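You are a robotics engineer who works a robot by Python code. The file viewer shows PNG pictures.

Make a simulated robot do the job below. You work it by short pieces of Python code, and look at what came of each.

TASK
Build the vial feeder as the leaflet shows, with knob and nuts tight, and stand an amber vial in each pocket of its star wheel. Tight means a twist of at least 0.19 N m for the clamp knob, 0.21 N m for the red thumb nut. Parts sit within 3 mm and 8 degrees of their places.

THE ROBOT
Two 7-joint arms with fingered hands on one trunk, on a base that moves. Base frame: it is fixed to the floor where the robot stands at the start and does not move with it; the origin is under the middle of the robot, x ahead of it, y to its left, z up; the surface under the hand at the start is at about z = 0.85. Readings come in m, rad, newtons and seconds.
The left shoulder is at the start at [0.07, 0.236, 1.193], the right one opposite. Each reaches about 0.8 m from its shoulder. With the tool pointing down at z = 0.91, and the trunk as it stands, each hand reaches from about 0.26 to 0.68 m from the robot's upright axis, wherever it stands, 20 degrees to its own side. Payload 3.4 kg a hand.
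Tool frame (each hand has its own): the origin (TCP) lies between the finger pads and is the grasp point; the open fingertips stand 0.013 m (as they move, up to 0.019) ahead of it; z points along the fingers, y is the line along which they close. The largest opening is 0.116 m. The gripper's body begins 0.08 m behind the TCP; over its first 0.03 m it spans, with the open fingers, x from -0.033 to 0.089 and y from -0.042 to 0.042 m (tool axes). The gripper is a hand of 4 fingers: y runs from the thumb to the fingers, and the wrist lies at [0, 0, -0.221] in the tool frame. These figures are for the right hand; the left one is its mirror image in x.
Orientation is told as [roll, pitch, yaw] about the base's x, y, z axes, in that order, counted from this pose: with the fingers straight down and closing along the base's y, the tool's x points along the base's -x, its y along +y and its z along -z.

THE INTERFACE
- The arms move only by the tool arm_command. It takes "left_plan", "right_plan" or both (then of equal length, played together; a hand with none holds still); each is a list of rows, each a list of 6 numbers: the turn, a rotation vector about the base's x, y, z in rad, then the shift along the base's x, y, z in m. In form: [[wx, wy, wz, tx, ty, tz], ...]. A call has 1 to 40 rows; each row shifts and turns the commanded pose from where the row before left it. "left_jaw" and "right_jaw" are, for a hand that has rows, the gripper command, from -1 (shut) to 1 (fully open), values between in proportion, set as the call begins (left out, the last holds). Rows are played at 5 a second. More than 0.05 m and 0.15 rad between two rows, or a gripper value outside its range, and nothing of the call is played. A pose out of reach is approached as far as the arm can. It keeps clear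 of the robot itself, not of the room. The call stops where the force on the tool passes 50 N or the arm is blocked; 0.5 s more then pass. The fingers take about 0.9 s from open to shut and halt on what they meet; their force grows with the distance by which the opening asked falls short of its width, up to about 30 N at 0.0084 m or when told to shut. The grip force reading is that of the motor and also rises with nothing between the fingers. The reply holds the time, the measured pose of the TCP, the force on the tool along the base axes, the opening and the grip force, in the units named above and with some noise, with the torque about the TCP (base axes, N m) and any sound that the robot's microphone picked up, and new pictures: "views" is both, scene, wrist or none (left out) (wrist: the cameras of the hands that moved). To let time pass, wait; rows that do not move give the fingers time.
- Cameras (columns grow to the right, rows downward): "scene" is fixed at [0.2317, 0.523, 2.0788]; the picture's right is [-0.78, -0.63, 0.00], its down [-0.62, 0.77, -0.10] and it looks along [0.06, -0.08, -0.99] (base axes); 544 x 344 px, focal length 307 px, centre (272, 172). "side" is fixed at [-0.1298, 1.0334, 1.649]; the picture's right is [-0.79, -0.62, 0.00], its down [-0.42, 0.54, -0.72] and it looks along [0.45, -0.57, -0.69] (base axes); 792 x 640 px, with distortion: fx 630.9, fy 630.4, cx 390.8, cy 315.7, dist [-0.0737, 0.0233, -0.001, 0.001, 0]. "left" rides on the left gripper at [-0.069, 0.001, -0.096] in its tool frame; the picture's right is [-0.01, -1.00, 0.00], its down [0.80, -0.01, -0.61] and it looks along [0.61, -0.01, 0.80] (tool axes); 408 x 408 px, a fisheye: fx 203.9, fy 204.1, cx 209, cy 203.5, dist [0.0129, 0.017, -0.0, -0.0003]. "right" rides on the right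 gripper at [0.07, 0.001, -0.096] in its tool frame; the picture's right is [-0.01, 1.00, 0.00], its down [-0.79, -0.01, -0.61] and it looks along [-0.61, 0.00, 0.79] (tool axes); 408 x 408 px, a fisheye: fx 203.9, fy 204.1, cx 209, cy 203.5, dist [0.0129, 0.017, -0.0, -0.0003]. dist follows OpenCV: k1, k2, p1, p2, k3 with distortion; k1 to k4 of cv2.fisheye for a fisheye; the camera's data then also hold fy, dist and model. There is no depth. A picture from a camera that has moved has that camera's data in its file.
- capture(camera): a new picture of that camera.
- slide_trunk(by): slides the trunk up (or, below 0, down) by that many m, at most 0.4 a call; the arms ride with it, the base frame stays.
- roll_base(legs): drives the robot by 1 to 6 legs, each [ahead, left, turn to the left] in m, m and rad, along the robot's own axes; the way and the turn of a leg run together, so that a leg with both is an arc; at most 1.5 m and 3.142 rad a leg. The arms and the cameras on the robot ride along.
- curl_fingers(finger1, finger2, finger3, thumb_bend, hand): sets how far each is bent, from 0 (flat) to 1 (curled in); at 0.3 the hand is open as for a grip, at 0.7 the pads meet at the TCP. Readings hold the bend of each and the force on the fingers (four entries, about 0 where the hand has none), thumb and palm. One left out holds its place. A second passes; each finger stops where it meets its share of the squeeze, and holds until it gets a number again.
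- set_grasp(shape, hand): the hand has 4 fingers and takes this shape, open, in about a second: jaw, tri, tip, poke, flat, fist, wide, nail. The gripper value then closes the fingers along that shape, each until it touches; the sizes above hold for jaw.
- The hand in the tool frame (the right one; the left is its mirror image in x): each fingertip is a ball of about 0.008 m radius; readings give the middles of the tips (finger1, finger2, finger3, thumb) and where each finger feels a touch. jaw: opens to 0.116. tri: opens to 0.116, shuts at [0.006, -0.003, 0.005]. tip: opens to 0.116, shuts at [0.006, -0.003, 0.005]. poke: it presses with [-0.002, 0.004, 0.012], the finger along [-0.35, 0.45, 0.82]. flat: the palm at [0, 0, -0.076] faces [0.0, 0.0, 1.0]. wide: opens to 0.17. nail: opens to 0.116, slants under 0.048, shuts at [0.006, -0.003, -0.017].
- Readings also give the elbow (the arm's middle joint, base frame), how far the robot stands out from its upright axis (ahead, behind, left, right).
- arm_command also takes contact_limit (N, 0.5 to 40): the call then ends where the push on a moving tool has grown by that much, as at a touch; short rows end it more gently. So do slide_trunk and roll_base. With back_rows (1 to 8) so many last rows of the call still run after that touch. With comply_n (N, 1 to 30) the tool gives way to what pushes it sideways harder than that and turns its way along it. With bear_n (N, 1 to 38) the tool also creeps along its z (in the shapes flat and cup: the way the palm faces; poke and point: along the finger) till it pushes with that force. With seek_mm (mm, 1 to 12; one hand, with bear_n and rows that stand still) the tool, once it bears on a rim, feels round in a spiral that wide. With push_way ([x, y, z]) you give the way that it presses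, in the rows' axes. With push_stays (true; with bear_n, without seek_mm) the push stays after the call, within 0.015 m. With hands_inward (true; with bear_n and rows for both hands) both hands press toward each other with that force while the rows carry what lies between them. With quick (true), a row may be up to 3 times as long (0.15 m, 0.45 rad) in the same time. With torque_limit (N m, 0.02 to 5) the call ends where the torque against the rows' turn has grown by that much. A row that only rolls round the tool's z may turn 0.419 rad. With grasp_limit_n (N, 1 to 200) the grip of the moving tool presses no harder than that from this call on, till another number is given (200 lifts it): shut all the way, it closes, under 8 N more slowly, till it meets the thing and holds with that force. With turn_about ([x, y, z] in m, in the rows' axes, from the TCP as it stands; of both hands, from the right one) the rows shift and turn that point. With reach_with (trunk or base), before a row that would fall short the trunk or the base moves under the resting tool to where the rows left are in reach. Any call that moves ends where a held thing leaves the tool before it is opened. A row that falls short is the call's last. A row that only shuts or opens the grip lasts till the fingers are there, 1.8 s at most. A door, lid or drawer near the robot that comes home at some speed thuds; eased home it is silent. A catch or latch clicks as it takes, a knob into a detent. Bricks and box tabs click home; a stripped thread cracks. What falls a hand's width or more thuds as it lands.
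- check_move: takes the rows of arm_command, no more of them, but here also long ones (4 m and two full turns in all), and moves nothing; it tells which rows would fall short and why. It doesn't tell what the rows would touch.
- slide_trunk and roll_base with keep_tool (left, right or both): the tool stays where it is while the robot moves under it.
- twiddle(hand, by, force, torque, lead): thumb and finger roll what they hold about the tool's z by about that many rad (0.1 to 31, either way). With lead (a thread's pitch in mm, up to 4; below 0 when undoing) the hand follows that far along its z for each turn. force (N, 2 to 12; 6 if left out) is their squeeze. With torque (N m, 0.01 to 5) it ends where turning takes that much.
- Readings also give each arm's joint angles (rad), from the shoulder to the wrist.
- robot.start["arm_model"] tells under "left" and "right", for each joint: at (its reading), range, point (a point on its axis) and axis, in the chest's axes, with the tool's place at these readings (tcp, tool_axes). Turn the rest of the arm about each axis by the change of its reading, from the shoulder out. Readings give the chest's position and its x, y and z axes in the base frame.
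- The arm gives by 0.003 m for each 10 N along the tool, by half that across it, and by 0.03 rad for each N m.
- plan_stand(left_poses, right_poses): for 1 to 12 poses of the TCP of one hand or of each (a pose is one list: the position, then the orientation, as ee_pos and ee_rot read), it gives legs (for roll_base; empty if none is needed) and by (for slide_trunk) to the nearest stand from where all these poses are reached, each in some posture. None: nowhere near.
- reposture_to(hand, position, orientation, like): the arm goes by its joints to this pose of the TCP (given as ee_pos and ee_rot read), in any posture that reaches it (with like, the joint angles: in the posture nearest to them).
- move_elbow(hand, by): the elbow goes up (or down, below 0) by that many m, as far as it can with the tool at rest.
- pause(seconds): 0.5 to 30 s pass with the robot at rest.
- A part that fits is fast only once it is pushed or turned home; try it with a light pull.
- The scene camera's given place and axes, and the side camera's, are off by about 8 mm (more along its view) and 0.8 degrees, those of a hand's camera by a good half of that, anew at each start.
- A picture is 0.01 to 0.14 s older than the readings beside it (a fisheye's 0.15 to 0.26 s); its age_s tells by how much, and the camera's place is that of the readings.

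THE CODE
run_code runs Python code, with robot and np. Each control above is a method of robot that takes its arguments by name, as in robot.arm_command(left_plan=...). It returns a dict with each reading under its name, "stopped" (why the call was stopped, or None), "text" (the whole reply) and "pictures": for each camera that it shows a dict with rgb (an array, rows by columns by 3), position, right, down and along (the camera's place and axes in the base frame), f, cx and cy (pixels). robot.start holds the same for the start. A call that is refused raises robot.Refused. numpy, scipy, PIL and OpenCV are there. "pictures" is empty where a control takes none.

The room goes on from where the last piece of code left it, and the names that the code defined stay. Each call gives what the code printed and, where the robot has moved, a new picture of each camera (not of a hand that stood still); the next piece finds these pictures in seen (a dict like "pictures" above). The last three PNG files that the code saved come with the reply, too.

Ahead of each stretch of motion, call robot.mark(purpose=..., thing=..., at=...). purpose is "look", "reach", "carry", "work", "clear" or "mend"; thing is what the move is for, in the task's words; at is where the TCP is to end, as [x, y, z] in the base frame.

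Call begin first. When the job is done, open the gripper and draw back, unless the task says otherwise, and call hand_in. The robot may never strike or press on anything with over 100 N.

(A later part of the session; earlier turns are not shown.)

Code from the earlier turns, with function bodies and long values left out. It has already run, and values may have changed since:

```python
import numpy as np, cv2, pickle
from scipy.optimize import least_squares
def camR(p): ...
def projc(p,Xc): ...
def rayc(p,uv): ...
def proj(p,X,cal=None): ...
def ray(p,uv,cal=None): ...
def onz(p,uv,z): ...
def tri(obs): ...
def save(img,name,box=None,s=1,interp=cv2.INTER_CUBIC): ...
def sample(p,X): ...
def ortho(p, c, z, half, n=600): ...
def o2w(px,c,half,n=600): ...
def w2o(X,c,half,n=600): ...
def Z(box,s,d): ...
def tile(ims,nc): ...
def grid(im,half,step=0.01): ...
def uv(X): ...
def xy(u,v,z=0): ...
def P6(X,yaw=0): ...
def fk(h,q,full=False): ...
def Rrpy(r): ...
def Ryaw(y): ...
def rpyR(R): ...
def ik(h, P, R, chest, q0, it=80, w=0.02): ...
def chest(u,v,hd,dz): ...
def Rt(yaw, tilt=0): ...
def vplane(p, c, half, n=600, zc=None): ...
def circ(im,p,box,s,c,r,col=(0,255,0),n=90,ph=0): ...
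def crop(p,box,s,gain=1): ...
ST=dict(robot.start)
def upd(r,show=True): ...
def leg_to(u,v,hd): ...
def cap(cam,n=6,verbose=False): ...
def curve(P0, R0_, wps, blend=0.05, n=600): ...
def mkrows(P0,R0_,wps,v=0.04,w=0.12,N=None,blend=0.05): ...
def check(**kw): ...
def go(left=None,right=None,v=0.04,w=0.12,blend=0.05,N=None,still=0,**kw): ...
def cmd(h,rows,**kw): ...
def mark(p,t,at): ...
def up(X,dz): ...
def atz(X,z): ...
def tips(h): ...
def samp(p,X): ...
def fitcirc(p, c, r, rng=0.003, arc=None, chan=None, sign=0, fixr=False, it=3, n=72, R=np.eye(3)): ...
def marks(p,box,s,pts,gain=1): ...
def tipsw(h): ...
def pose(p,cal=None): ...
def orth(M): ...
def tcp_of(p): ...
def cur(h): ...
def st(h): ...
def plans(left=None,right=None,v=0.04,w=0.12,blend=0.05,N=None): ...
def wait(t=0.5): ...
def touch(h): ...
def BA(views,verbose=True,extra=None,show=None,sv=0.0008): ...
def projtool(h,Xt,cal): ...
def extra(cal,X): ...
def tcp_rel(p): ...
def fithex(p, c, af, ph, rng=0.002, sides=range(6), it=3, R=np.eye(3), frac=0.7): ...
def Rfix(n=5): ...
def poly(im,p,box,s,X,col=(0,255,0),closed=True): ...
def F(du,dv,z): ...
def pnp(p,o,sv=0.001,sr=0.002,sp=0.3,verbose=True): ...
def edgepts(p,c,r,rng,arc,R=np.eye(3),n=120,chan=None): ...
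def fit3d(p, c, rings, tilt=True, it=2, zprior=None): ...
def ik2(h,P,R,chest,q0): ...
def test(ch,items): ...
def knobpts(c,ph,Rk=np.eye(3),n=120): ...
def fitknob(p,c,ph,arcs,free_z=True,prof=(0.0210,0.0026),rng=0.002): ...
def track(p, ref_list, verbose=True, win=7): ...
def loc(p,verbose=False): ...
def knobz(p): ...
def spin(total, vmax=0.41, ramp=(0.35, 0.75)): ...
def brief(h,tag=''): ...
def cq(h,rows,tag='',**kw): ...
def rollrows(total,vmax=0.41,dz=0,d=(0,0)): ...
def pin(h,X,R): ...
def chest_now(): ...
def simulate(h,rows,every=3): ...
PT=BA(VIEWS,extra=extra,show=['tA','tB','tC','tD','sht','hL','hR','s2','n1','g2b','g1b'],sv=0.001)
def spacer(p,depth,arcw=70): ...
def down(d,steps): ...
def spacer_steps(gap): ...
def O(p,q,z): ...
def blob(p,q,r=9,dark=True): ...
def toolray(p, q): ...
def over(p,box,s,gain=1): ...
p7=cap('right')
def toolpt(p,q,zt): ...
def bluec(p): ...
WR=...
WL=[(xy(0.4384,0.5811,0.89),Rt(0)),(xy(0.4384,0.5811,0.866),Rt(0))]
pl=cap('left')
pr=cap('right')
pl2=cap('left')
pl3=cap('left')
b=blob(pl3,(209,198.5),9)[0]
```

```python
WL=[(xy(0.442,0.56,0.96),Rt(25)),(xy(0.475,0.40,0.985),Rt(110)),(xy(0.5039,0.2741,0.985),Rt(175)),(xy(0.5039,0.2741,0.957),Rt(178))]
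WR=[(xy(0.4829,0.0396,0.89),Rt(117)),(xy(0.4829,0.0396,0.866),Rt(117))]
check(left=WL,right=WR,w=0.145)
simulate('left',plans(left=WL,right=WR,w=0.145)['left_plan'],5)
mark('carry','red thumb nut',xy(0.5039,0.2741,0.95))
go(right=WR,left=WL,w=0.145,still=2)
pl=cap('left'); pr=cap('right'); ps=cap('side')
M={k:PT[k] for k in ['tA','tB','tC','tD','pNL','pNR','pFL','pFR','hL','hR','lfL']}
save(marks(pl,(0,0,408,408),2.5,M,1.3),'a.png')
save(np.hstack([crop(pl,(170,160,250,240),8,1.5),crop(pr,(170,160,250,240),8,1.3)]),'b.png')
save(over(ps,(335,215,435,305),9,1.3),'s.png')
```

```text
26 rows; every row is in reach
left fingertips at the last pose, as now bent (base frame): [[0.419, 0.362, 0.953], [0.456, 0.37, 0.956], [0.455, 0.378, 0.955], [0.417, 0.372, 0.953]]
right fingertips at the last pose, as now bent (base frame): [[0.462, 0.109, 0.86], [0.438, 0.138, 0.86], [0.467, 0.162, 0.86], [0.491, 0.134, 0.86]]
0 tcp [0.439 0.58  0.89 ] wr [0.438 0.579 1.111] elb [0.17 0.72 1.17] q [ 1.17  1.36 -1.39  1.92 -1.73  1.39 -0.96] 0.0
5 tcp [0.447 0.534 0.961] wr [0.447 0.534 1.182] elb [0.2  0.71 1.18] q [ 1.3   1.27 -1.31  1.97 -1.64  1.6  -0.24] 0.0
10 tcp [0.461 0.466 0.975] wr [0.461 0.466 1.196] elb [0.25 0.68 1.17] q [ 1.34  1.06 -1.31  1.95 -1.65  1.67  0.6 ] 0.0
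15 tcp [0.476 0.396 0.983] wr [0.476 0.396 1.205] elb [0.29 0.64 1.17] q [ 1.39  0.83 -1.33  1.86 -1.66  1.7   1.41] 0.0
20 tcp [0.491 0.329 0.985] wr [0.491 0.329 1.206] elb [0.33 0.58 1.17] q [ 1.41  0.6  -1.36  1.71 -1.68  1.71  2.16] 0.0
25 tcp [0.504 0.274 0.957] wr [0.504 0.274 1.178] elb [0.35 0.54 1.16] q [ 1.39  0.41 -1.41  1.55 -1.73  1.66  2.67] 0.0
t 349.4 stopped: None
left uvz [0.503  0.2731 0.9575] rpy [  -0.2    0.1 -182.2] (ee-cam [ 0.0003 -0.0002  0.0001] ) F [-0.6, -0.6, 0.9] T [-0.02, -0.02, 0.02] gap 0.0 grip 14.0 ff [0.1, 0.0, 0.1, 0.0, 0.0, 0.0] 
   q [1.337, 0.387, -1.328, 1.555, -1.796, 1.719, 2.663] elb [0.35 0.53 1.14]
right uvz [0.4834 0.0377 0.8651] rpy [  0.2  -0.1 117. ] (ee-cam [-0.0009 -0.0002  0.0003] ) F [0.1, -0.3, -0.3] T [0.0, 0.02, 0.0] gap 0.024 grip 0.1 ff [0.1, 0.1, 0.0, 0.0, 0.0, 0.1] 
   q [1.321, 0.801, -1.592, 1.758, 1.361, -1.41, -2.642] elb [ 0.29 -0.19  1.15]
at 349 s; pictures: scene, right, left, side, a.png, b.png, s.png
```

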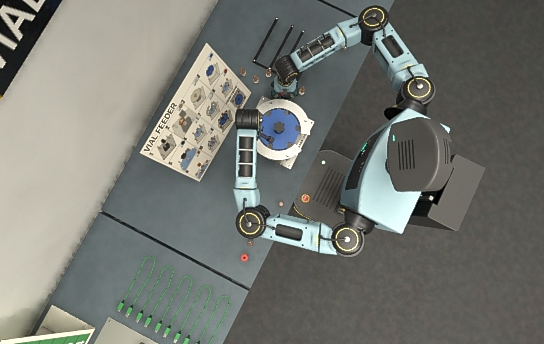

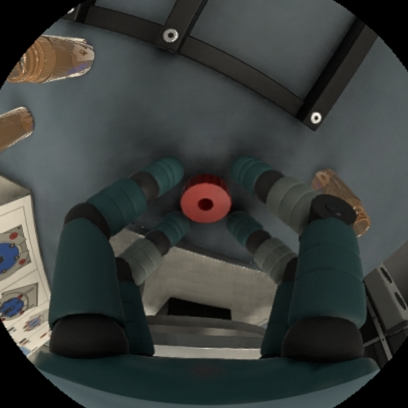

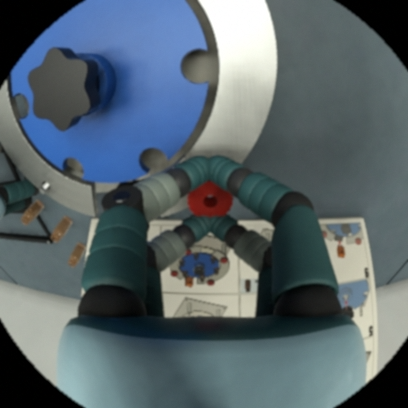

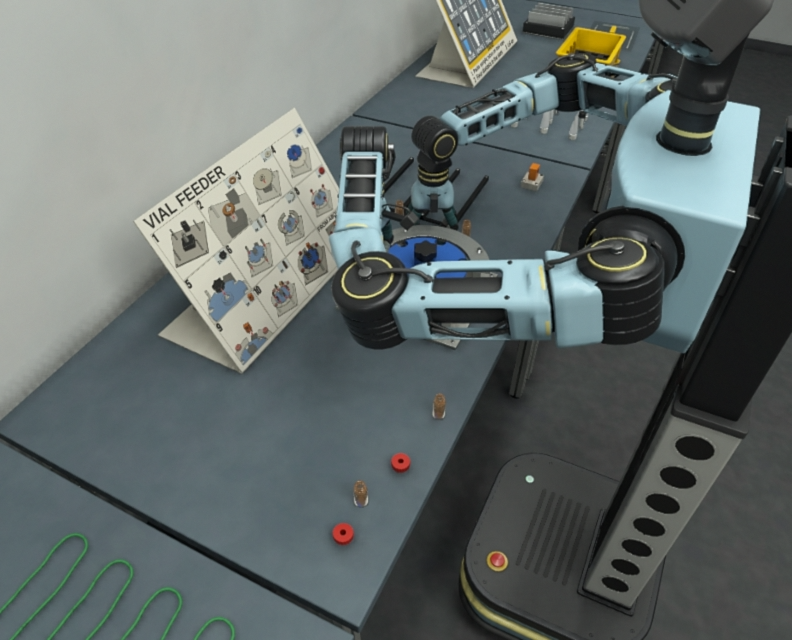

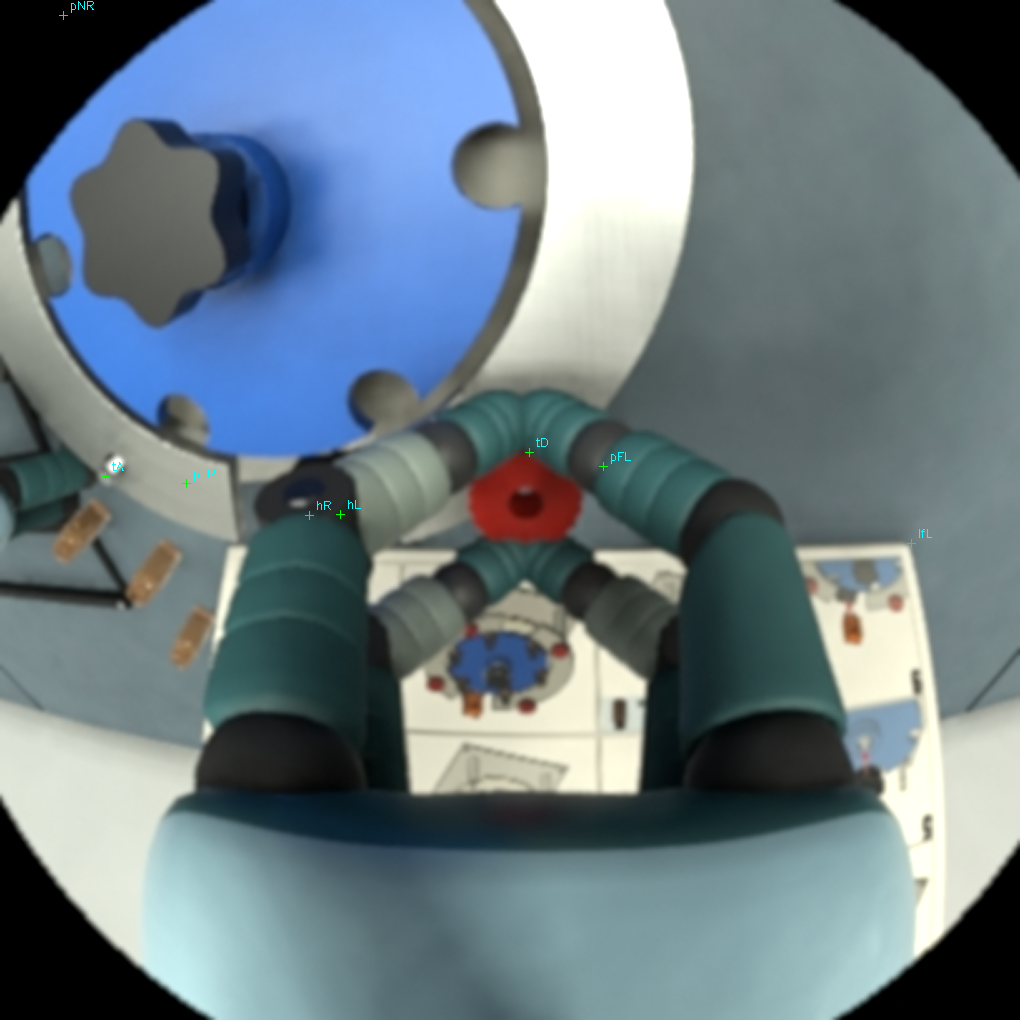

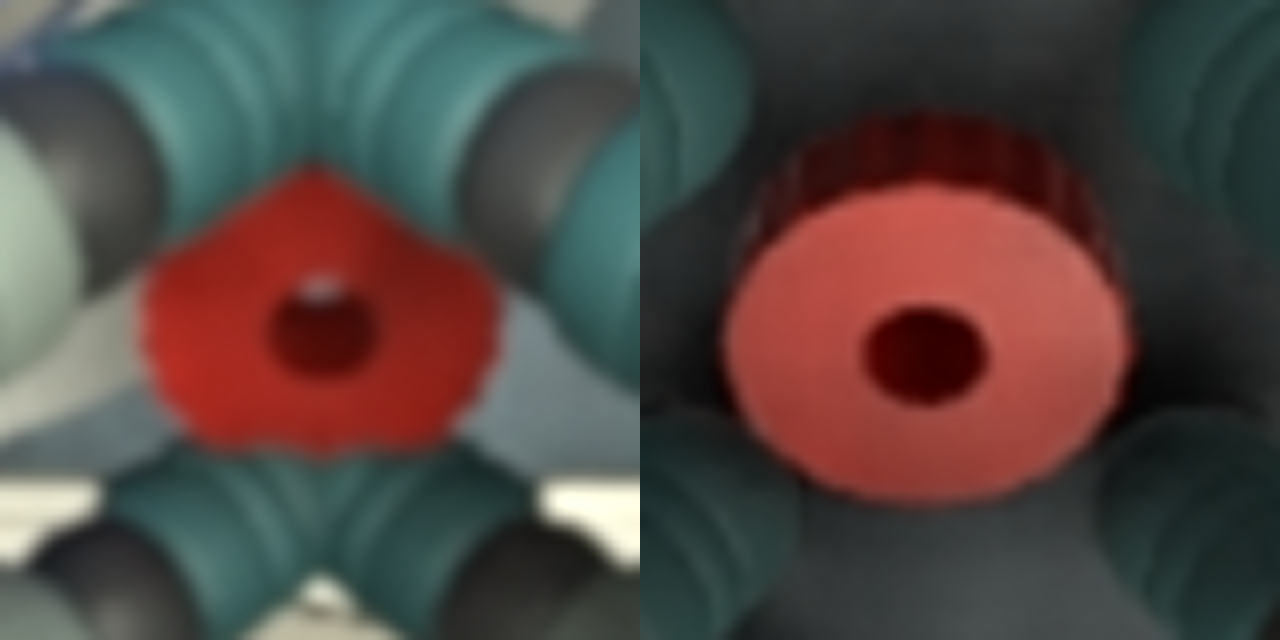

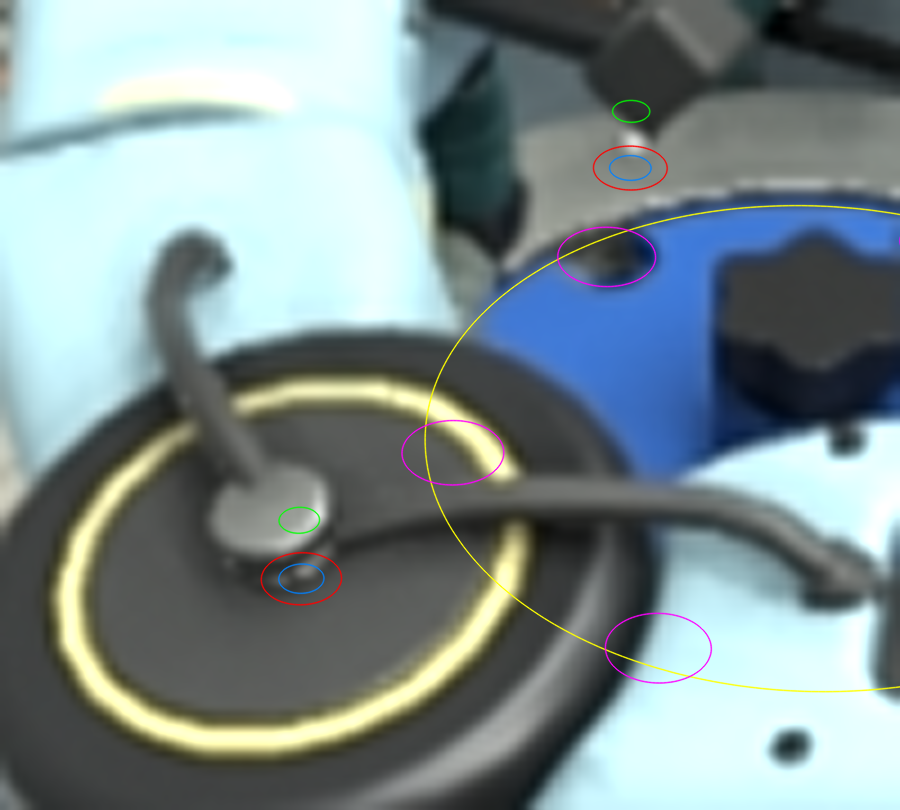

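```python
from scipy.ndimage import map_coordinates
def edges_on(p,X,N,rng=0.003,chan=None,n=41):
    # X: 3D points on a predicted edge, N: 3D normals (in plane). returns observed pixel of strongest edge along the normal
    g=p['rgb'].mean(2) if chan is None else p['rgb']@np.array(chan,float)
    out=[];S=np.linspace(-rng,rng,n)
    for x,nn in zip(X,N):
        q=proj(p,x+S[:,None]*nn); I=map_coordinates(g,[q[:,1],q[:,0]],order=3,mode='nearest')
        G=np.abs(np.gradient(I)); j=G.argmax(); w=np.clip(G-0.5*G[j],0,None); 
        lo=j
        while lo>0 and w[lo-1]>0: lo-=1
        hi=j
        while hi<n-1 and w[hi+1]>0: hi+=1
        s=(w[lo:hi+1]*S[lo:hi+1]).sum()/w[lo:hi+1].sum()
        out.append((proj(p,x+s*nn)[0],s,G[j]))
    return np.array([o[0] for o in out]),np.array([o[1] for o in out]),np.array([o[2] for o in out])
C0=PT['sht']*[1,1,0]
def arc(c,r,z,a0,a1,n):
    a=np.radians(np.linspace(a0,a1,n)); N=np.array([xy(np.cos(t),np.sin(t)) for t in a]); return c*[1,1,0]+[0,0,z]+r*N,N
for r_,a0,a1 in ((0.119,62,108),(0.084,62,108)):
    X,N=arc(C0,r_,0.9265,a0,a1,10); q,s,G=edges_on(pl,X,N); print(r_,(s*1000).round(1))
    X,N=arc(C0,r_,0.9265,115,160,8); q,s,G=edges_on(p7,X,N); print('  p7',(s*1000).round(1))
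def knobc(p,z=0.961):
    # centroid of the knob's top face by radial edges
    a=np.radians(np.arange(0,360,5)); N=np.array([xy(np.cos(t),np.sin(t)) for t in a]); c=C0+[0,0,z]
    q,s,G=edges_on(p,c+0.0205*N,N,rng=0.006,n=61); r=0.0205+s
    A=np.c_[np.ones_like(a),np.cos(a),np.sin(a),np.cos(6*a),np.sin(6*a),np.cos(12*a),np.sin(12*a)]
    k=least_squares(lambda x:(A@x-r)/0.0003,np.r_[0.02,np.zeros(6)],loss='cauchy').x
    return k,q,(A@k-r)
k,q,res=knobc(pl); print(k.round(4),np.median(np.abs(res)))
box=(10,30,130,150); im=crop(pl,box,8,1.3)
for x in q: cv2.circle(im,tuple(((x+0.5-box[:2])*8).astype(int)),2,(0,255,0),-1)
save(im,'a.png'); save(marks(pl,(25,165,75,215),14,M,1.2),'b.png')
```

```text
0.119 [-1.  -1.1 -1.2 -1.3 -1.4 -1.4 -1.3 -1.4 -1.6 -1.6]
  p7 [-2.   2.5 -2.  -1.8 -1.5 -1.1 -0.9 -0.6]
0.084 [-0.9 -1.  -1.1 -1.3 -1.1 -1.1 -1.3 -1.5 -1.4 -1.5]
  p7 [-2.7 -2.5 -2.3 -2.  -1.7 -1.4 -1.  -0.7]
[ 0.0205  0.0003 -0.0013  0.0018 -0.0014 -0.0001  0.0002] 0.0003582730407732503
at 349 s; pictures: a.png, b.png
```

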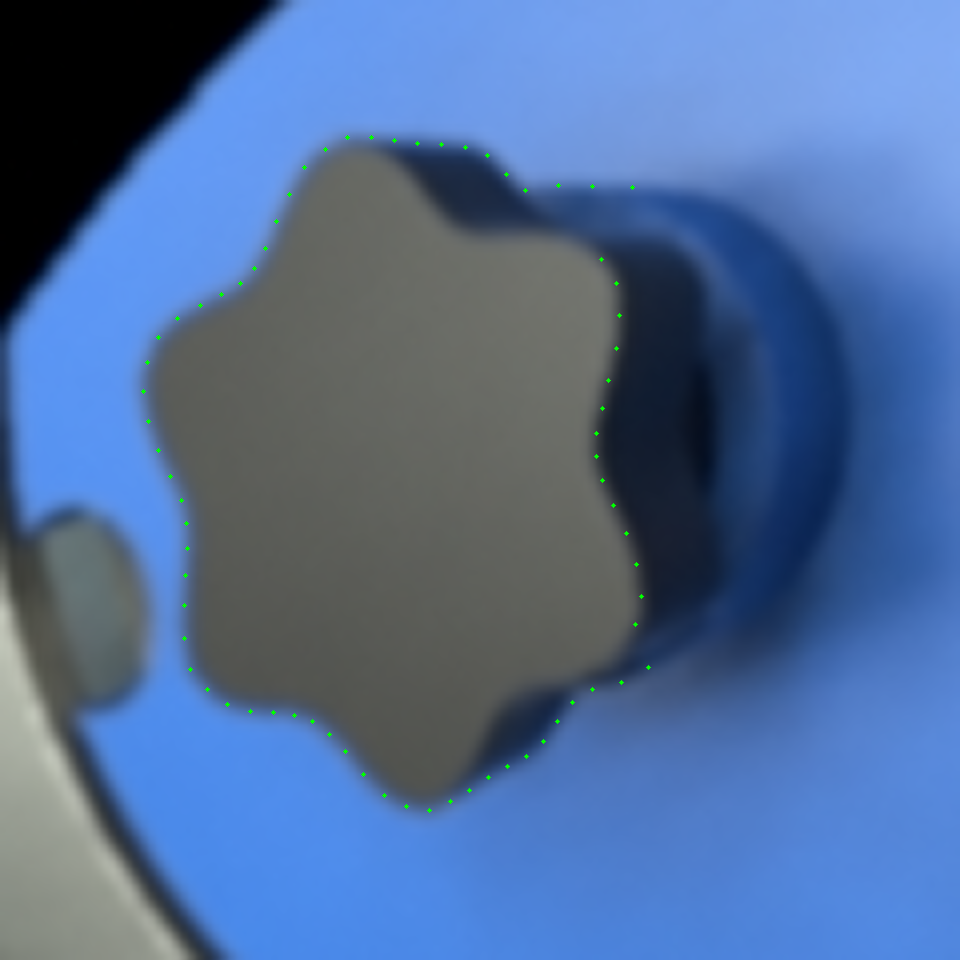

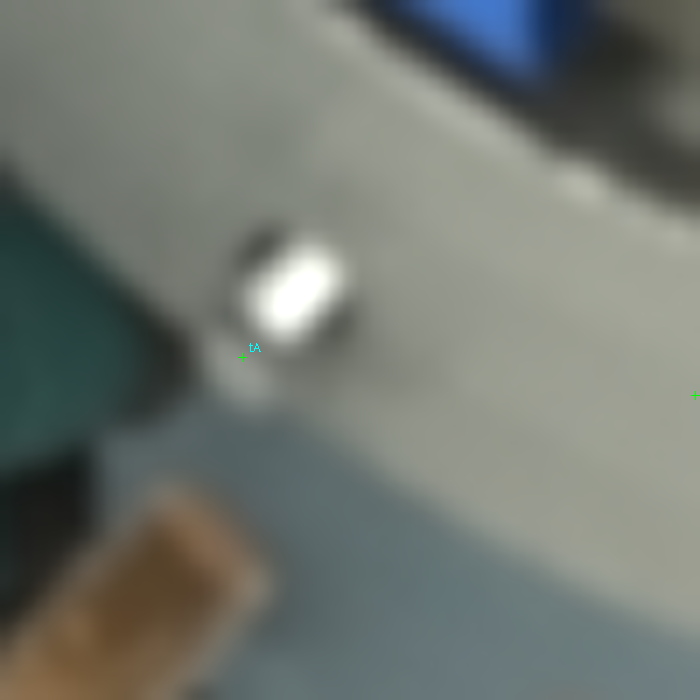

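```python
mark('carry','red thumb nut',xy(0.5039,0.2741,0.944))
r=cq('left',down(xy(0.0002,0.0002),[0.004,0.003,0.002,0.001,0.001,0.001,0.001,0.001,0.001,0.001,0.001,0.001]),contact_limit=1.5)
st('left')
pl=cap('left'); b=blob(pl,(210,201),9)[0]; print(b,toolpt(pl,b,0.0))
k,q,res=knobc(pl); print(k.round(4))
save(crop(pl,(170,160,250,240),8,1.5),'b.png')
```

```text
t 351.4 stop stopped in row 7 (left hand): the force on the tool changed by as much z 0.945 q7 2.66 F [5.4, -1.1, -2.9] T [0.05, 0.04, -0.02] gap 0.0 grip 13.9 ff [0.0, 11.1, 9.8, 0.1, 0.1, 0.0] 
   {'stopped in row 7 (left hand)': "the force on the tool changed by as much as was asked; the commanded pose now lies on the row's line, as far along as the tool got"}
left uvz [0.5048 0.2744 0.9443] rpy [  -0.2   -0.1 -182.3] (ee-cam [-0.0008 -0.0008  0.0007] ) F [5.4, -1.1, -2.9] T [0.05, 0.04, -0.02] gap 0.0 grip 13.9 ff [0.0, 11.1, 9.8, 0.1, 0.1, 0.0] 
   q [1.319, 0.391, -1.34, 1.555, -1.812, 1.696, 2.66] elb [0.35 0.54 1.14]
[209.6901 199.0523] [-0.0004  0.0005  0.    ]
[ 0.0207  0.0002 -0.0007  0.0017 -0.0018  0.0001  0.0001]
at 351 s; pictures: scene, left, side, b.png
```

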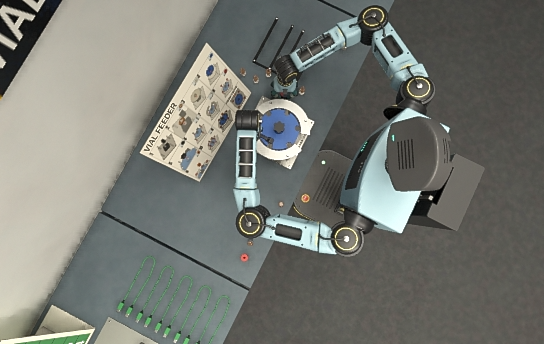

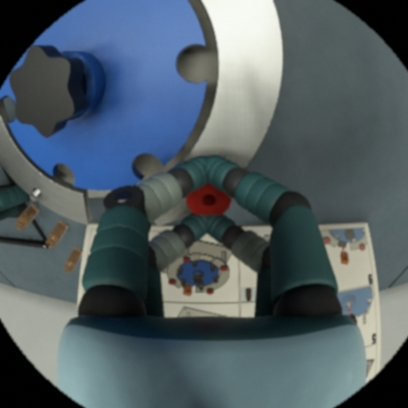

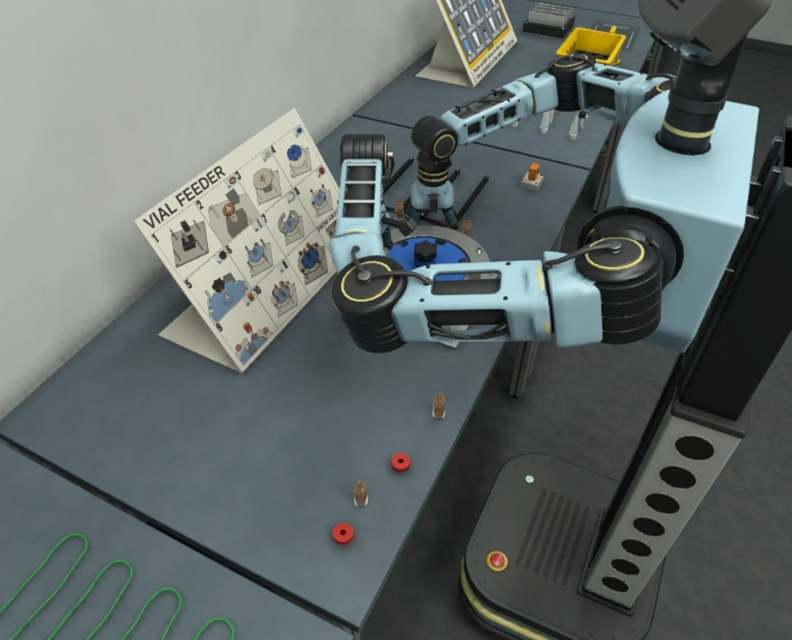

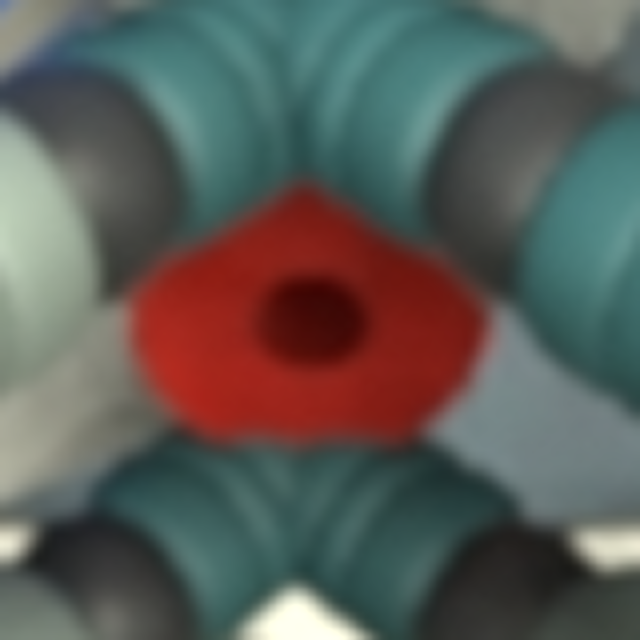

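```python
wait(0.5); print(ST['left_mean force'],ST['left_ft_torque'],ST['left_finger forces'],ST['left_touch'],ST['left_bend']); print(tips('left')); st('left')
pl=cap('left'); b=blob(pl,(210,201),9)[0]; print(b,toolpt(pl,b,0.0))
k,q,res=knobc(pl); print(k.round(4))
pr=cap('right')
save(np.hstack([crop(pl,(160,145,260,245),8,1.5),crop(pr,(150,270,260,370),8,1.5)]),'b.png')
```

```text
[4.18, -0.26, -1.64] [0.03, 0.05, 0.0] [0.0, 10.6, 11.6, 0.0, 0.0, 0.0] [None, [0.0137, 0.0031, 0.0016], [0.0132, -0.0015, 0.0017], None] [0.71, 0.72, 0.74, 0.72]
[[-0.0202  0.0056  0.0038]
 [ 0.019   0.0043  0.0016]
 [ 0.019  -0.0018  0.0012]
 [-0.0198 -0.0016  0.0033]]
left uvz [0.5048 0.2744 0.9442] rpy [  -0.2   -0.1 -182.3] (ee-cam [-0.0008 -0.0009  0.0008] ) F [4.2, -0.4, -1.8] T [0.03, 0.05, 0.0] gap 0.0 grip 14.2 ff [0.0, 10.6, 11.6, 0.0, 0.0, 0.0] 
   q [1.319, 0.391, -1.34, 1.557, -1.812, 1.696, 2.662] elb [0.35 0.54 1.14]
[209.5697 198.8896] [-0.0005  0.0006  0.    ]
[ 0.0207  0.0001 -0.0006  0.0017 -0.0017  0.0001  0.0001]
at 352 s; pictures: scene, side, b.png
```

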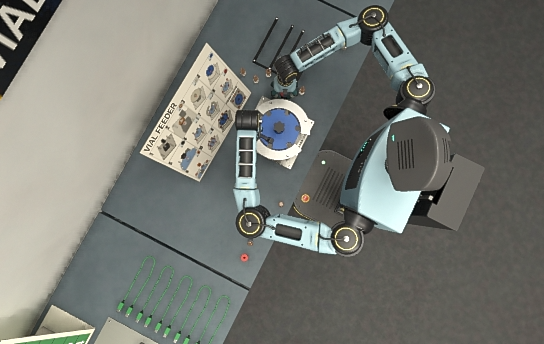

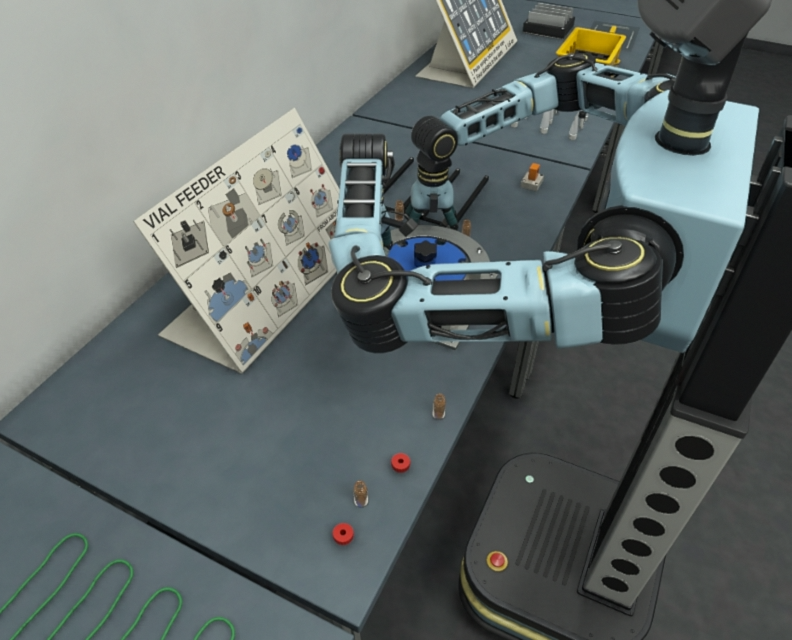

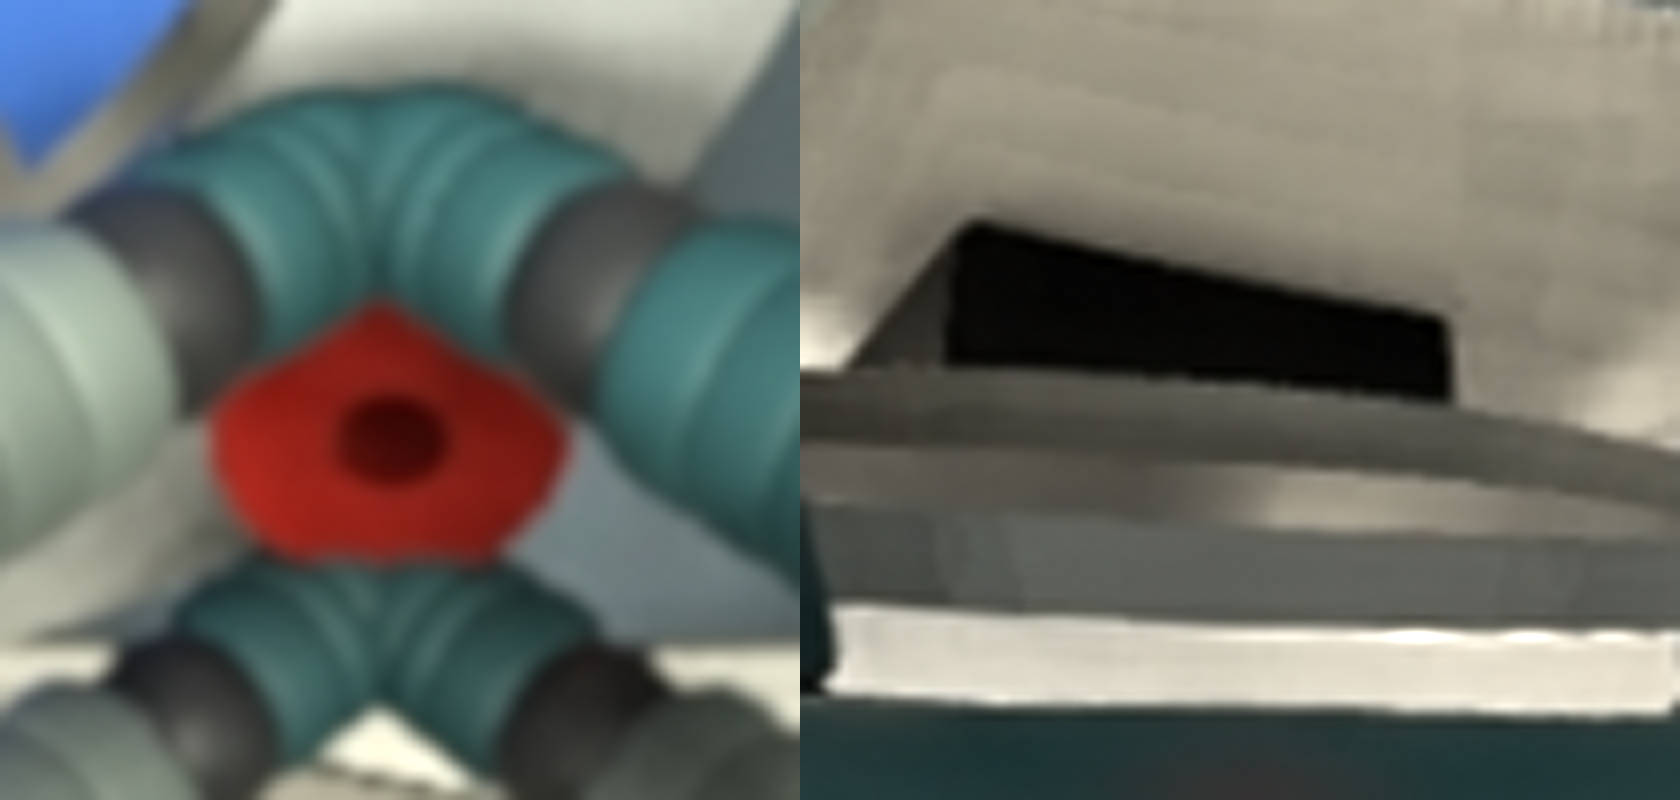

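```python
mark('work','red thumb nut',xy(0.5039,0.2741,0.938))
d=xy(0.0004,-0.0002)
rows=[[0,0,0,d[0],d[1],0]]+rollrows(-5.236,0.33)
r=cq('left',rows,bear_n=2.5,torque_limit=0.12)
st('left'); print(tips('left'),ST['left_touch'])
pl=cap('left'); b=blob(pl,(210,200),9)[0]; print(b,toolpt(pl,b,0.0))
save(crop(pl,(160,145,260,245),8,1.5),'b.png')
```

```text
t 356.3 stop  z 0.9431 q7 -2.555 F [1.8, -0.6, 1.8] T [-0.02, 0.01, 0.02] gap 0.0 grip 13.5 ff [0.0, 0.1, 0.0, 0.0, 0.0, 0.0] 
left uvz [0.5041 0.2738 0.9446] rpy [   0.     0.1 -122.3] (ee-cam [-0.0012 -0.0012 -0.0015] ) F [1.8, -0.6, 1.8] T [-0.02, 0.01, 0.02] gap 0.0 grip 13.5 ff [0.0, 0.1, 0.0, 0.0, 0.0, 0.0] 
   q [1.473, 0.414, -1.539, 1.557, -1.665, 1.559, -2.555] elb [0.35 0.54 1.17]
[[-0.0187  0.006   0.0054]
 [ 0.0191  0.002   0.0006]
 [ 0.0193 -0.0045  0.0028]
 [-0.0193  0.0001  0.0018]] [None, [0.0137, 0.0031, 0.0016], [0.0132, -0.0015, 0.0017], None]
[209.4824 199.6464] [0.     0.0006 0.    ]
at 356 s; pictures: scene, left, side, b.png
```

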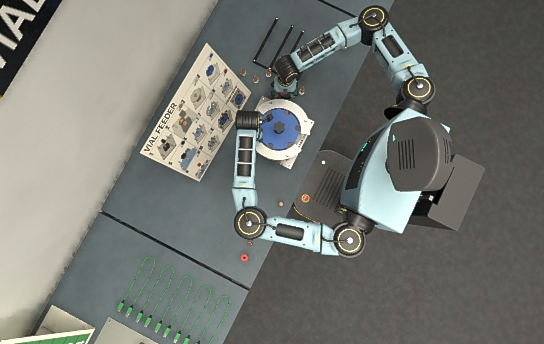

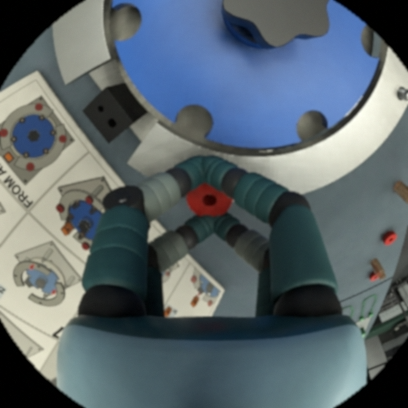

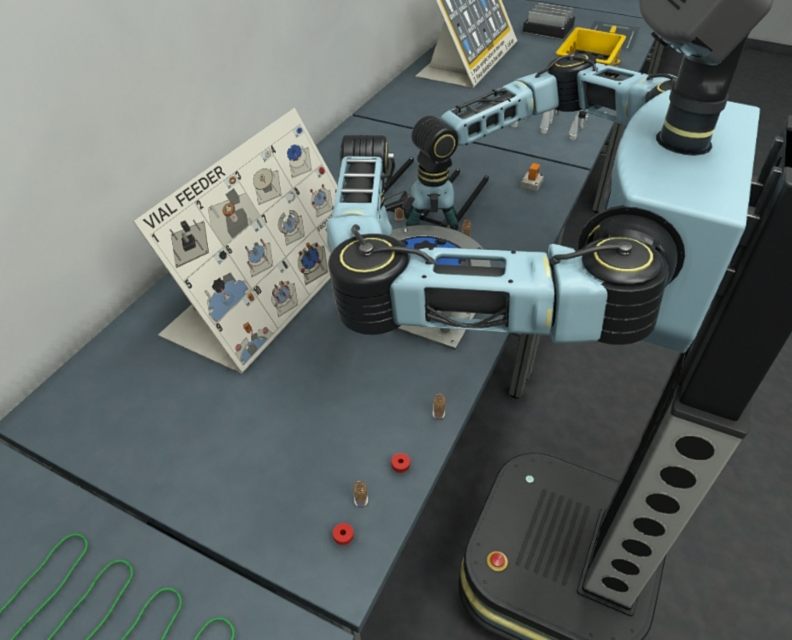

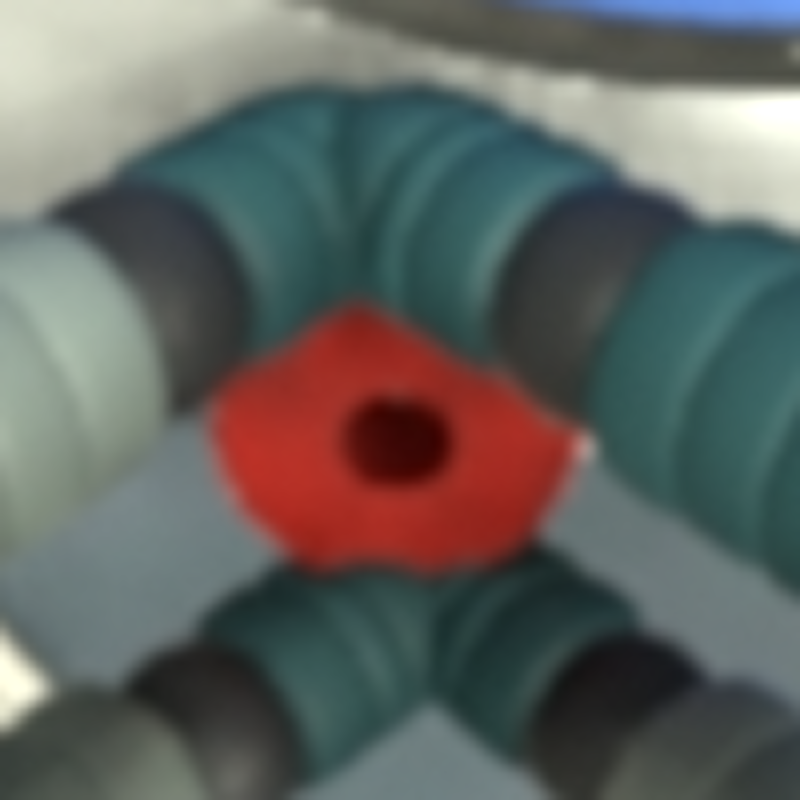

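```python
r=cq('left',[[0]*6,[0]*6]+rollrows(5.236)+[[0]*6],jaw=-0.65)
st('left')
def nutfit(p,stud,z0):
    # top-face centre and height of a nut that stands on a stud (axis assumed vertical), from rim edges
    c=PT['t'+stud]*[1,1,0]
    b=blob(p,proj(p,c+[0,0,z0])[0],9)[0]
    o,dv=ray(p,b); dv=np.ravel(dv)
    s=((c-o)[:2]@dv[:2])/(dv[:2]@dv[:2]); X=o+s*dv
    return b,uv(X).round(4),(uv(X)-uv(c))[:2].round(4)
pl=cap('left'); print(nutfit(pl,'D',0.943))
k,q,res=knobc(pl); print(k.round(4))
box=(160,145,260,245); im=crop(pl,box,8,1.5)
circ(im,pl,box,8,PT['tD']*[1,1,0]+[0,0,0.943],0.014)
save(im,'b.png')
```

```text
t 360.9 stop  z 0.9414 q7 2.658 F [0.1, -0.2, 0.0] T [0.0, -0.01, 0.03] gap 0.0203 grip 0.0 ff [0.1, 0.1, 0.0, 0.0, 0.0, 0.0] 
left uvz [0.5024 0.2742 0.9427] rpy [  -0.2   -0.  -182.2] (ee-cam [ 0.0008 -0.0006 -0.0013] ) F [0.1, -0.2, 0.0] T [0.0, -0.01, 0.03] gap 0.0203 grip 0.0 ff [0.1, 0.1, 0.0, 0.0, 0.0, 0.0] 
   q [1.306, 0.389, -1.333, 1.553, -1.824, 1.7, 2.658] elb [0.35 0.53 1.13]
(array([207.7442, 202.3697]), array([0.5038, 0.2725, 0.9433]), array([-0.0001, -0.0016]))
[ 0.0217  0.0006 -0.003   0.0006 -0.0002 -0.0001 -0.0003]
at 361 s; pictures: scene, left, side, b.png
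```

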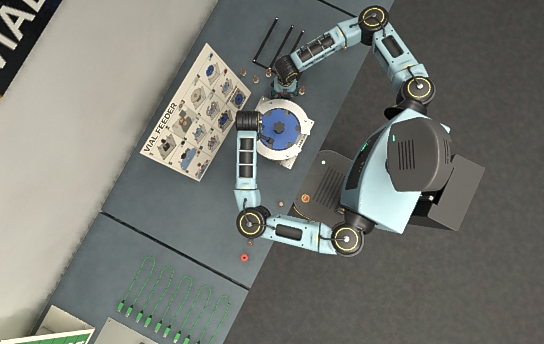

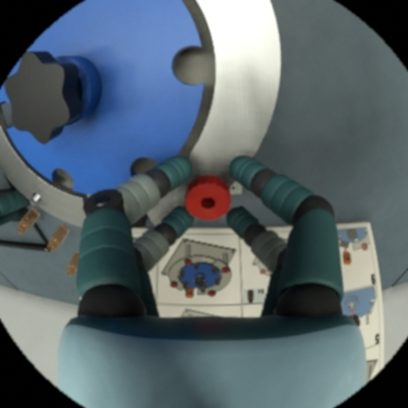

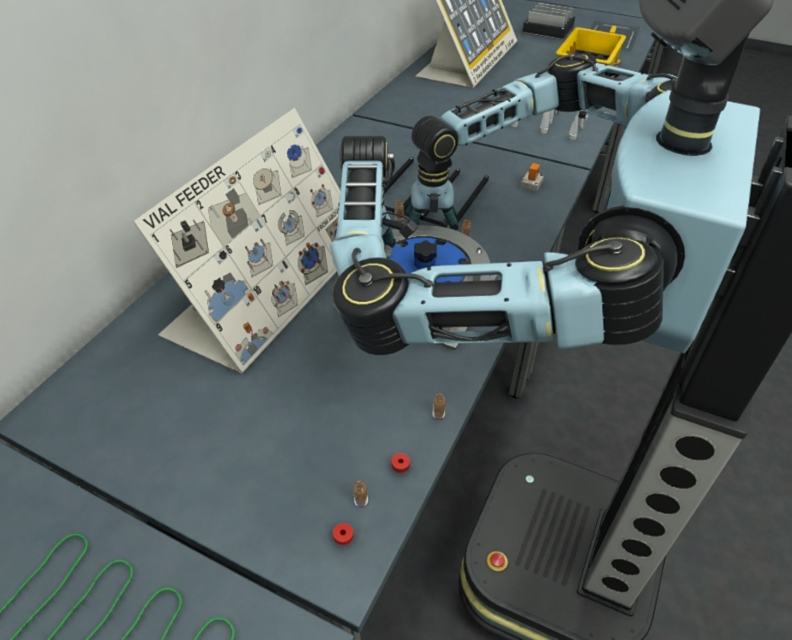

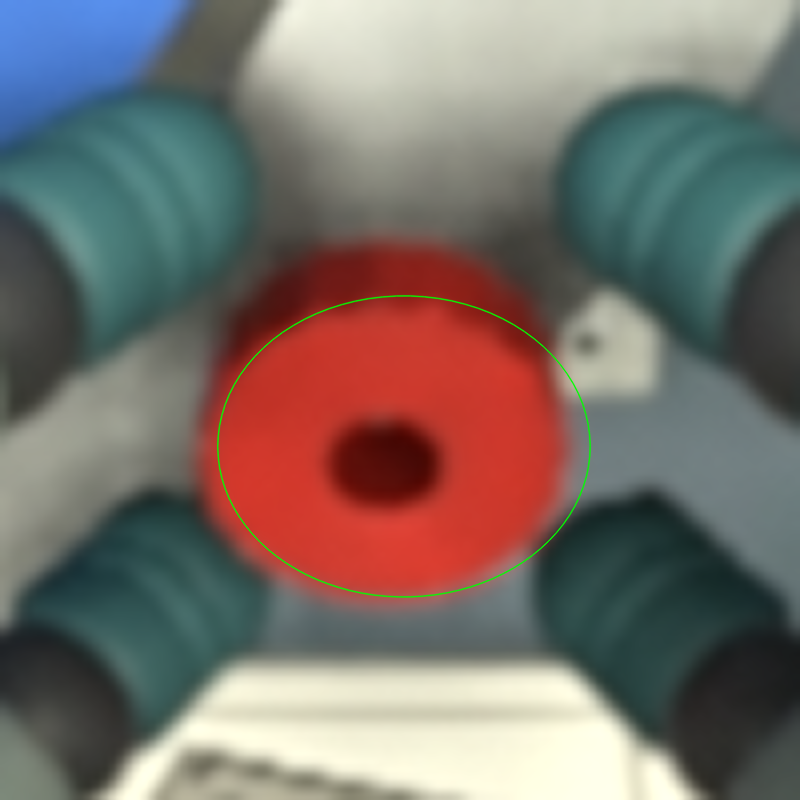

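```python
print(np.round(rollrows(-5.236,dz=-0.001),4))
def stroke(h,dz=-0.001,vmax=0.41,d=(0,0),tl=0.12,tag=''):
    rr=np.array(rollrows(-5.236,vmax)); rr[:,5]=dz*rr[:,2]/rr[:,2].sum()
    return cq(h,[[0]*6]+rr.tolist(),tag+' fwd',jaw=-1,torque_limit=tl)
def back(h,dz=0.0,ang=5.236,d=(0,0),tag='',still=0):
    rr=np.array(rollrows(ang)); w=rr[:,2]/rr[:,2].sum(); rr[:,5]=dz*w; rr[:,3]=d[0]*w; rr[:,4]=d[1]*w
    return cq(h,[[0]*6]+rr.tolist()+[[0]*6]*still,tag+' back',jaw=-0.65)
```

```text
[[ 0.      0.     -0.1388  0.      0.     -0.    ]
 [ 0.      0.     -0.2975  0.      0.     -0.0001]
 [ 0.      0.     -0.3967  0.      0.     -0.0001]
 [ 0.      0.     -0.3967  0.      0.     -0.0001]
 [ 0.      0.     -0.3967  0.      0.     -0.0001]
 [ 0.      0.     -0.3967  0.      0.     -0.0001]
 [ 0.      0.     -0.3967  0.      0.     -0.0001]
 [ 0.      0.     -0.3967  0.      0.     -0.0001]
 [ 0.      0.     -0.3967  0.      0.     -0.0001]
 [ 0.      0.     -0.3967  0.      0.     -0.0001]
 [ 0.      0.     -0.3967  0.      0.     -0.0001]
 [ 0.      0.     -0.3967  0.      0.     -0.0001]
 [ 0.      0.     -0.3967  0.      0.     -0.0001]
 [ 0.      0.     -0.2975  0.      0.     -0.0001]
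 [ 0.      0.     -0.1388  0.      0.     -0.    ]]
at 361 s; pictures: none, as the robot has not moved
```

```python
def stroke(h,dz=-0.001,vmax=0.41,d=(0,0),tl=0.12,tag='',ang=5.236):
    rr=np.array(rollrows(-ang,vmax)); rr[:,5]=dz*rr[:,2]/rr[:,2].sum()
    return cq(h,[[0,0,0,d[0],d[1],0]]+rr.tolist(),tag+' fwd',jaw=-1,torque_limit=tl)
mark('work','red thumb nut',xy(0.5039,0.2741,0.939))
r=stroke('left',d=xy(0.0005,-0.0007),tag='2')
print(tips('left'))
if not r['stopped']:
    back('left',dz=0.0005,tag='2',still=1)
    pl=cap('left'); print(nutfit(pl,'D',0.942))
    box=(160,145,260,245); im=crop(pl,box,8,1.5)
    circ(im,pl,box,8,PT['tD']*[1,1,0]+[0,0,0.942],0.014)
    save(im,'b.png')
```

```text
2 fwd t 365.3 stop  z 0.9394 q7 -2.557 F [-2.5, -0.3, 0.1] T [0.03, 0.02, 0.02] gap 0.0001 grip 13.8 ff [0.0, 0.1, 0.0, 0.0, 0.1, 0.0] 
[[-0.0188  0.0053  0.0045]
 [ 0.0189  0.006   0.0047]
 [ 0.0191 -0.0051  0.0031]
 [-0.02   -0.0005  0.0018]]
2 back t 369.7 stop  z 0.9415 q7 2.656 F [-0.3, 0.5, -0.1] T [-0.01, 0.01, 0.03] gap 0.0192 grip 0.1 ff [0.0, 0.0, 0.0, 0.0, 0.0, 0.0] 
(array([209.2718, 200.6098]), array([0.5039, 0.2732, 0.9444]), array([-0.   , -0.001]))
at 370 s; pictures: scene, side, b.png
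```

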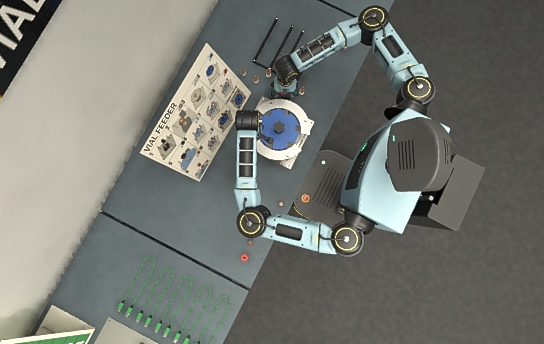

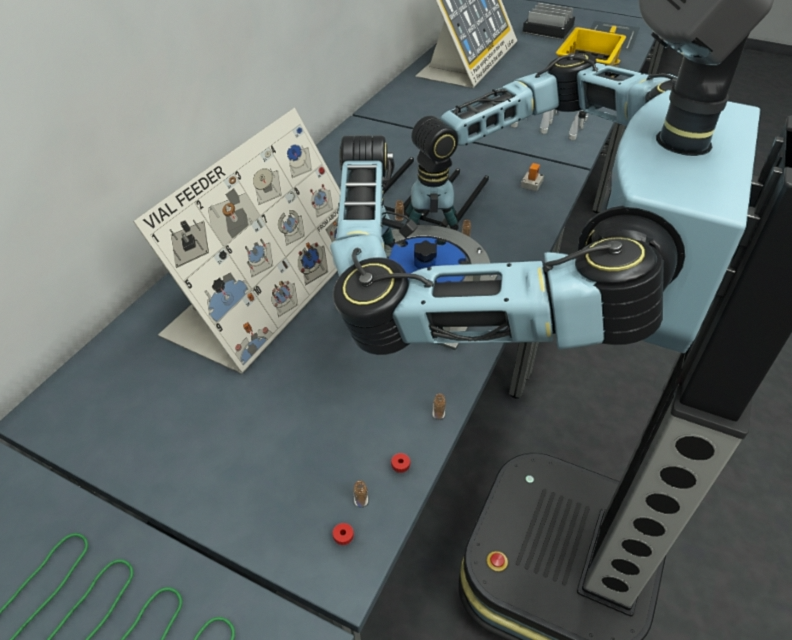

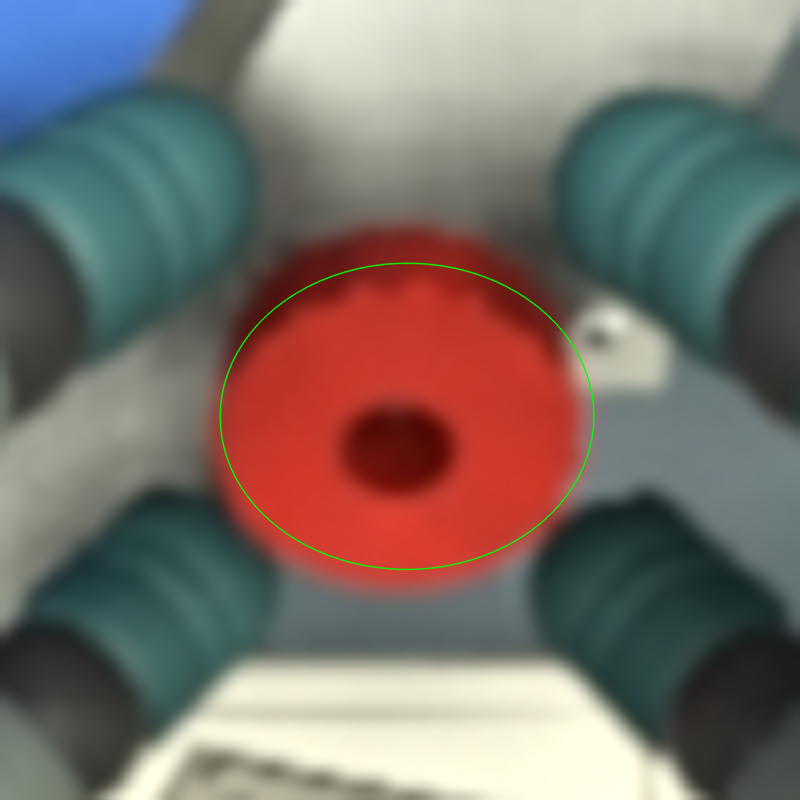

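```python
plA=pl
for i in range(3):
    r=stroke('left',d=xy(-0.0003,0) if i==0 else (0,0),tag=str(i+3))
    if r['stopped']: break
    back('left',dz=0.0005,tag=str(i+3),still=1 if i==2 else 0)
pl=cap('left'); print(nutfit(pl,'D',0.940))
box=(160,145,260,245); im=crop(pl,box,8,1.5)
circ(im,pl,box,8,PT['tD']*[1,1,0]+[0,0,0.940],0.014)
save(np.hstack([crop(plA,box,8,1.5),im]),'b.png')
```

```text
3 fwd t 374.5 stop  z 0.9391 q7 -2.559 F [4.9, -0.7, 2.3] T [-0.06, -0.01, 0.03] gap 0.0 grip 14.0 ff [0.1, 0.1, 0.0, 0.1, 0.1, 0.0] 
3 back t 379.8 stop  z 0.9402 q7 2.66 F [2.5, 4.7, 0.1] T [0.11, -0.04, -0.16] gap 0.0215 grip 0.1 ff [0.1, 0.0, 0.0, 0.0, 5.6, 0.1] 
4 fwd t 381.6 stop stopped in row 7 (left hand): the torque grew by the amount asked; the z 0.9399 q7 1.531 F [6.8, 2.4, 0.8] T [-0.09, -0.02, 0.01] gap 0.0097 grip 14.5 ff [0.0, 0.0, 0.1, 0.0, 0.1, 0.0] 
   {'stopped in row 7 (left hand)': 'the torque grew by the amount asked; the commanded pose is now the measured one'}
(array([201.8961, 202.1534]), array([0.5032, 0.2739, 0.9443]), array([-0.0007, -0.0003]))
at 382 s; pictures: scene, left, side, b.png
```

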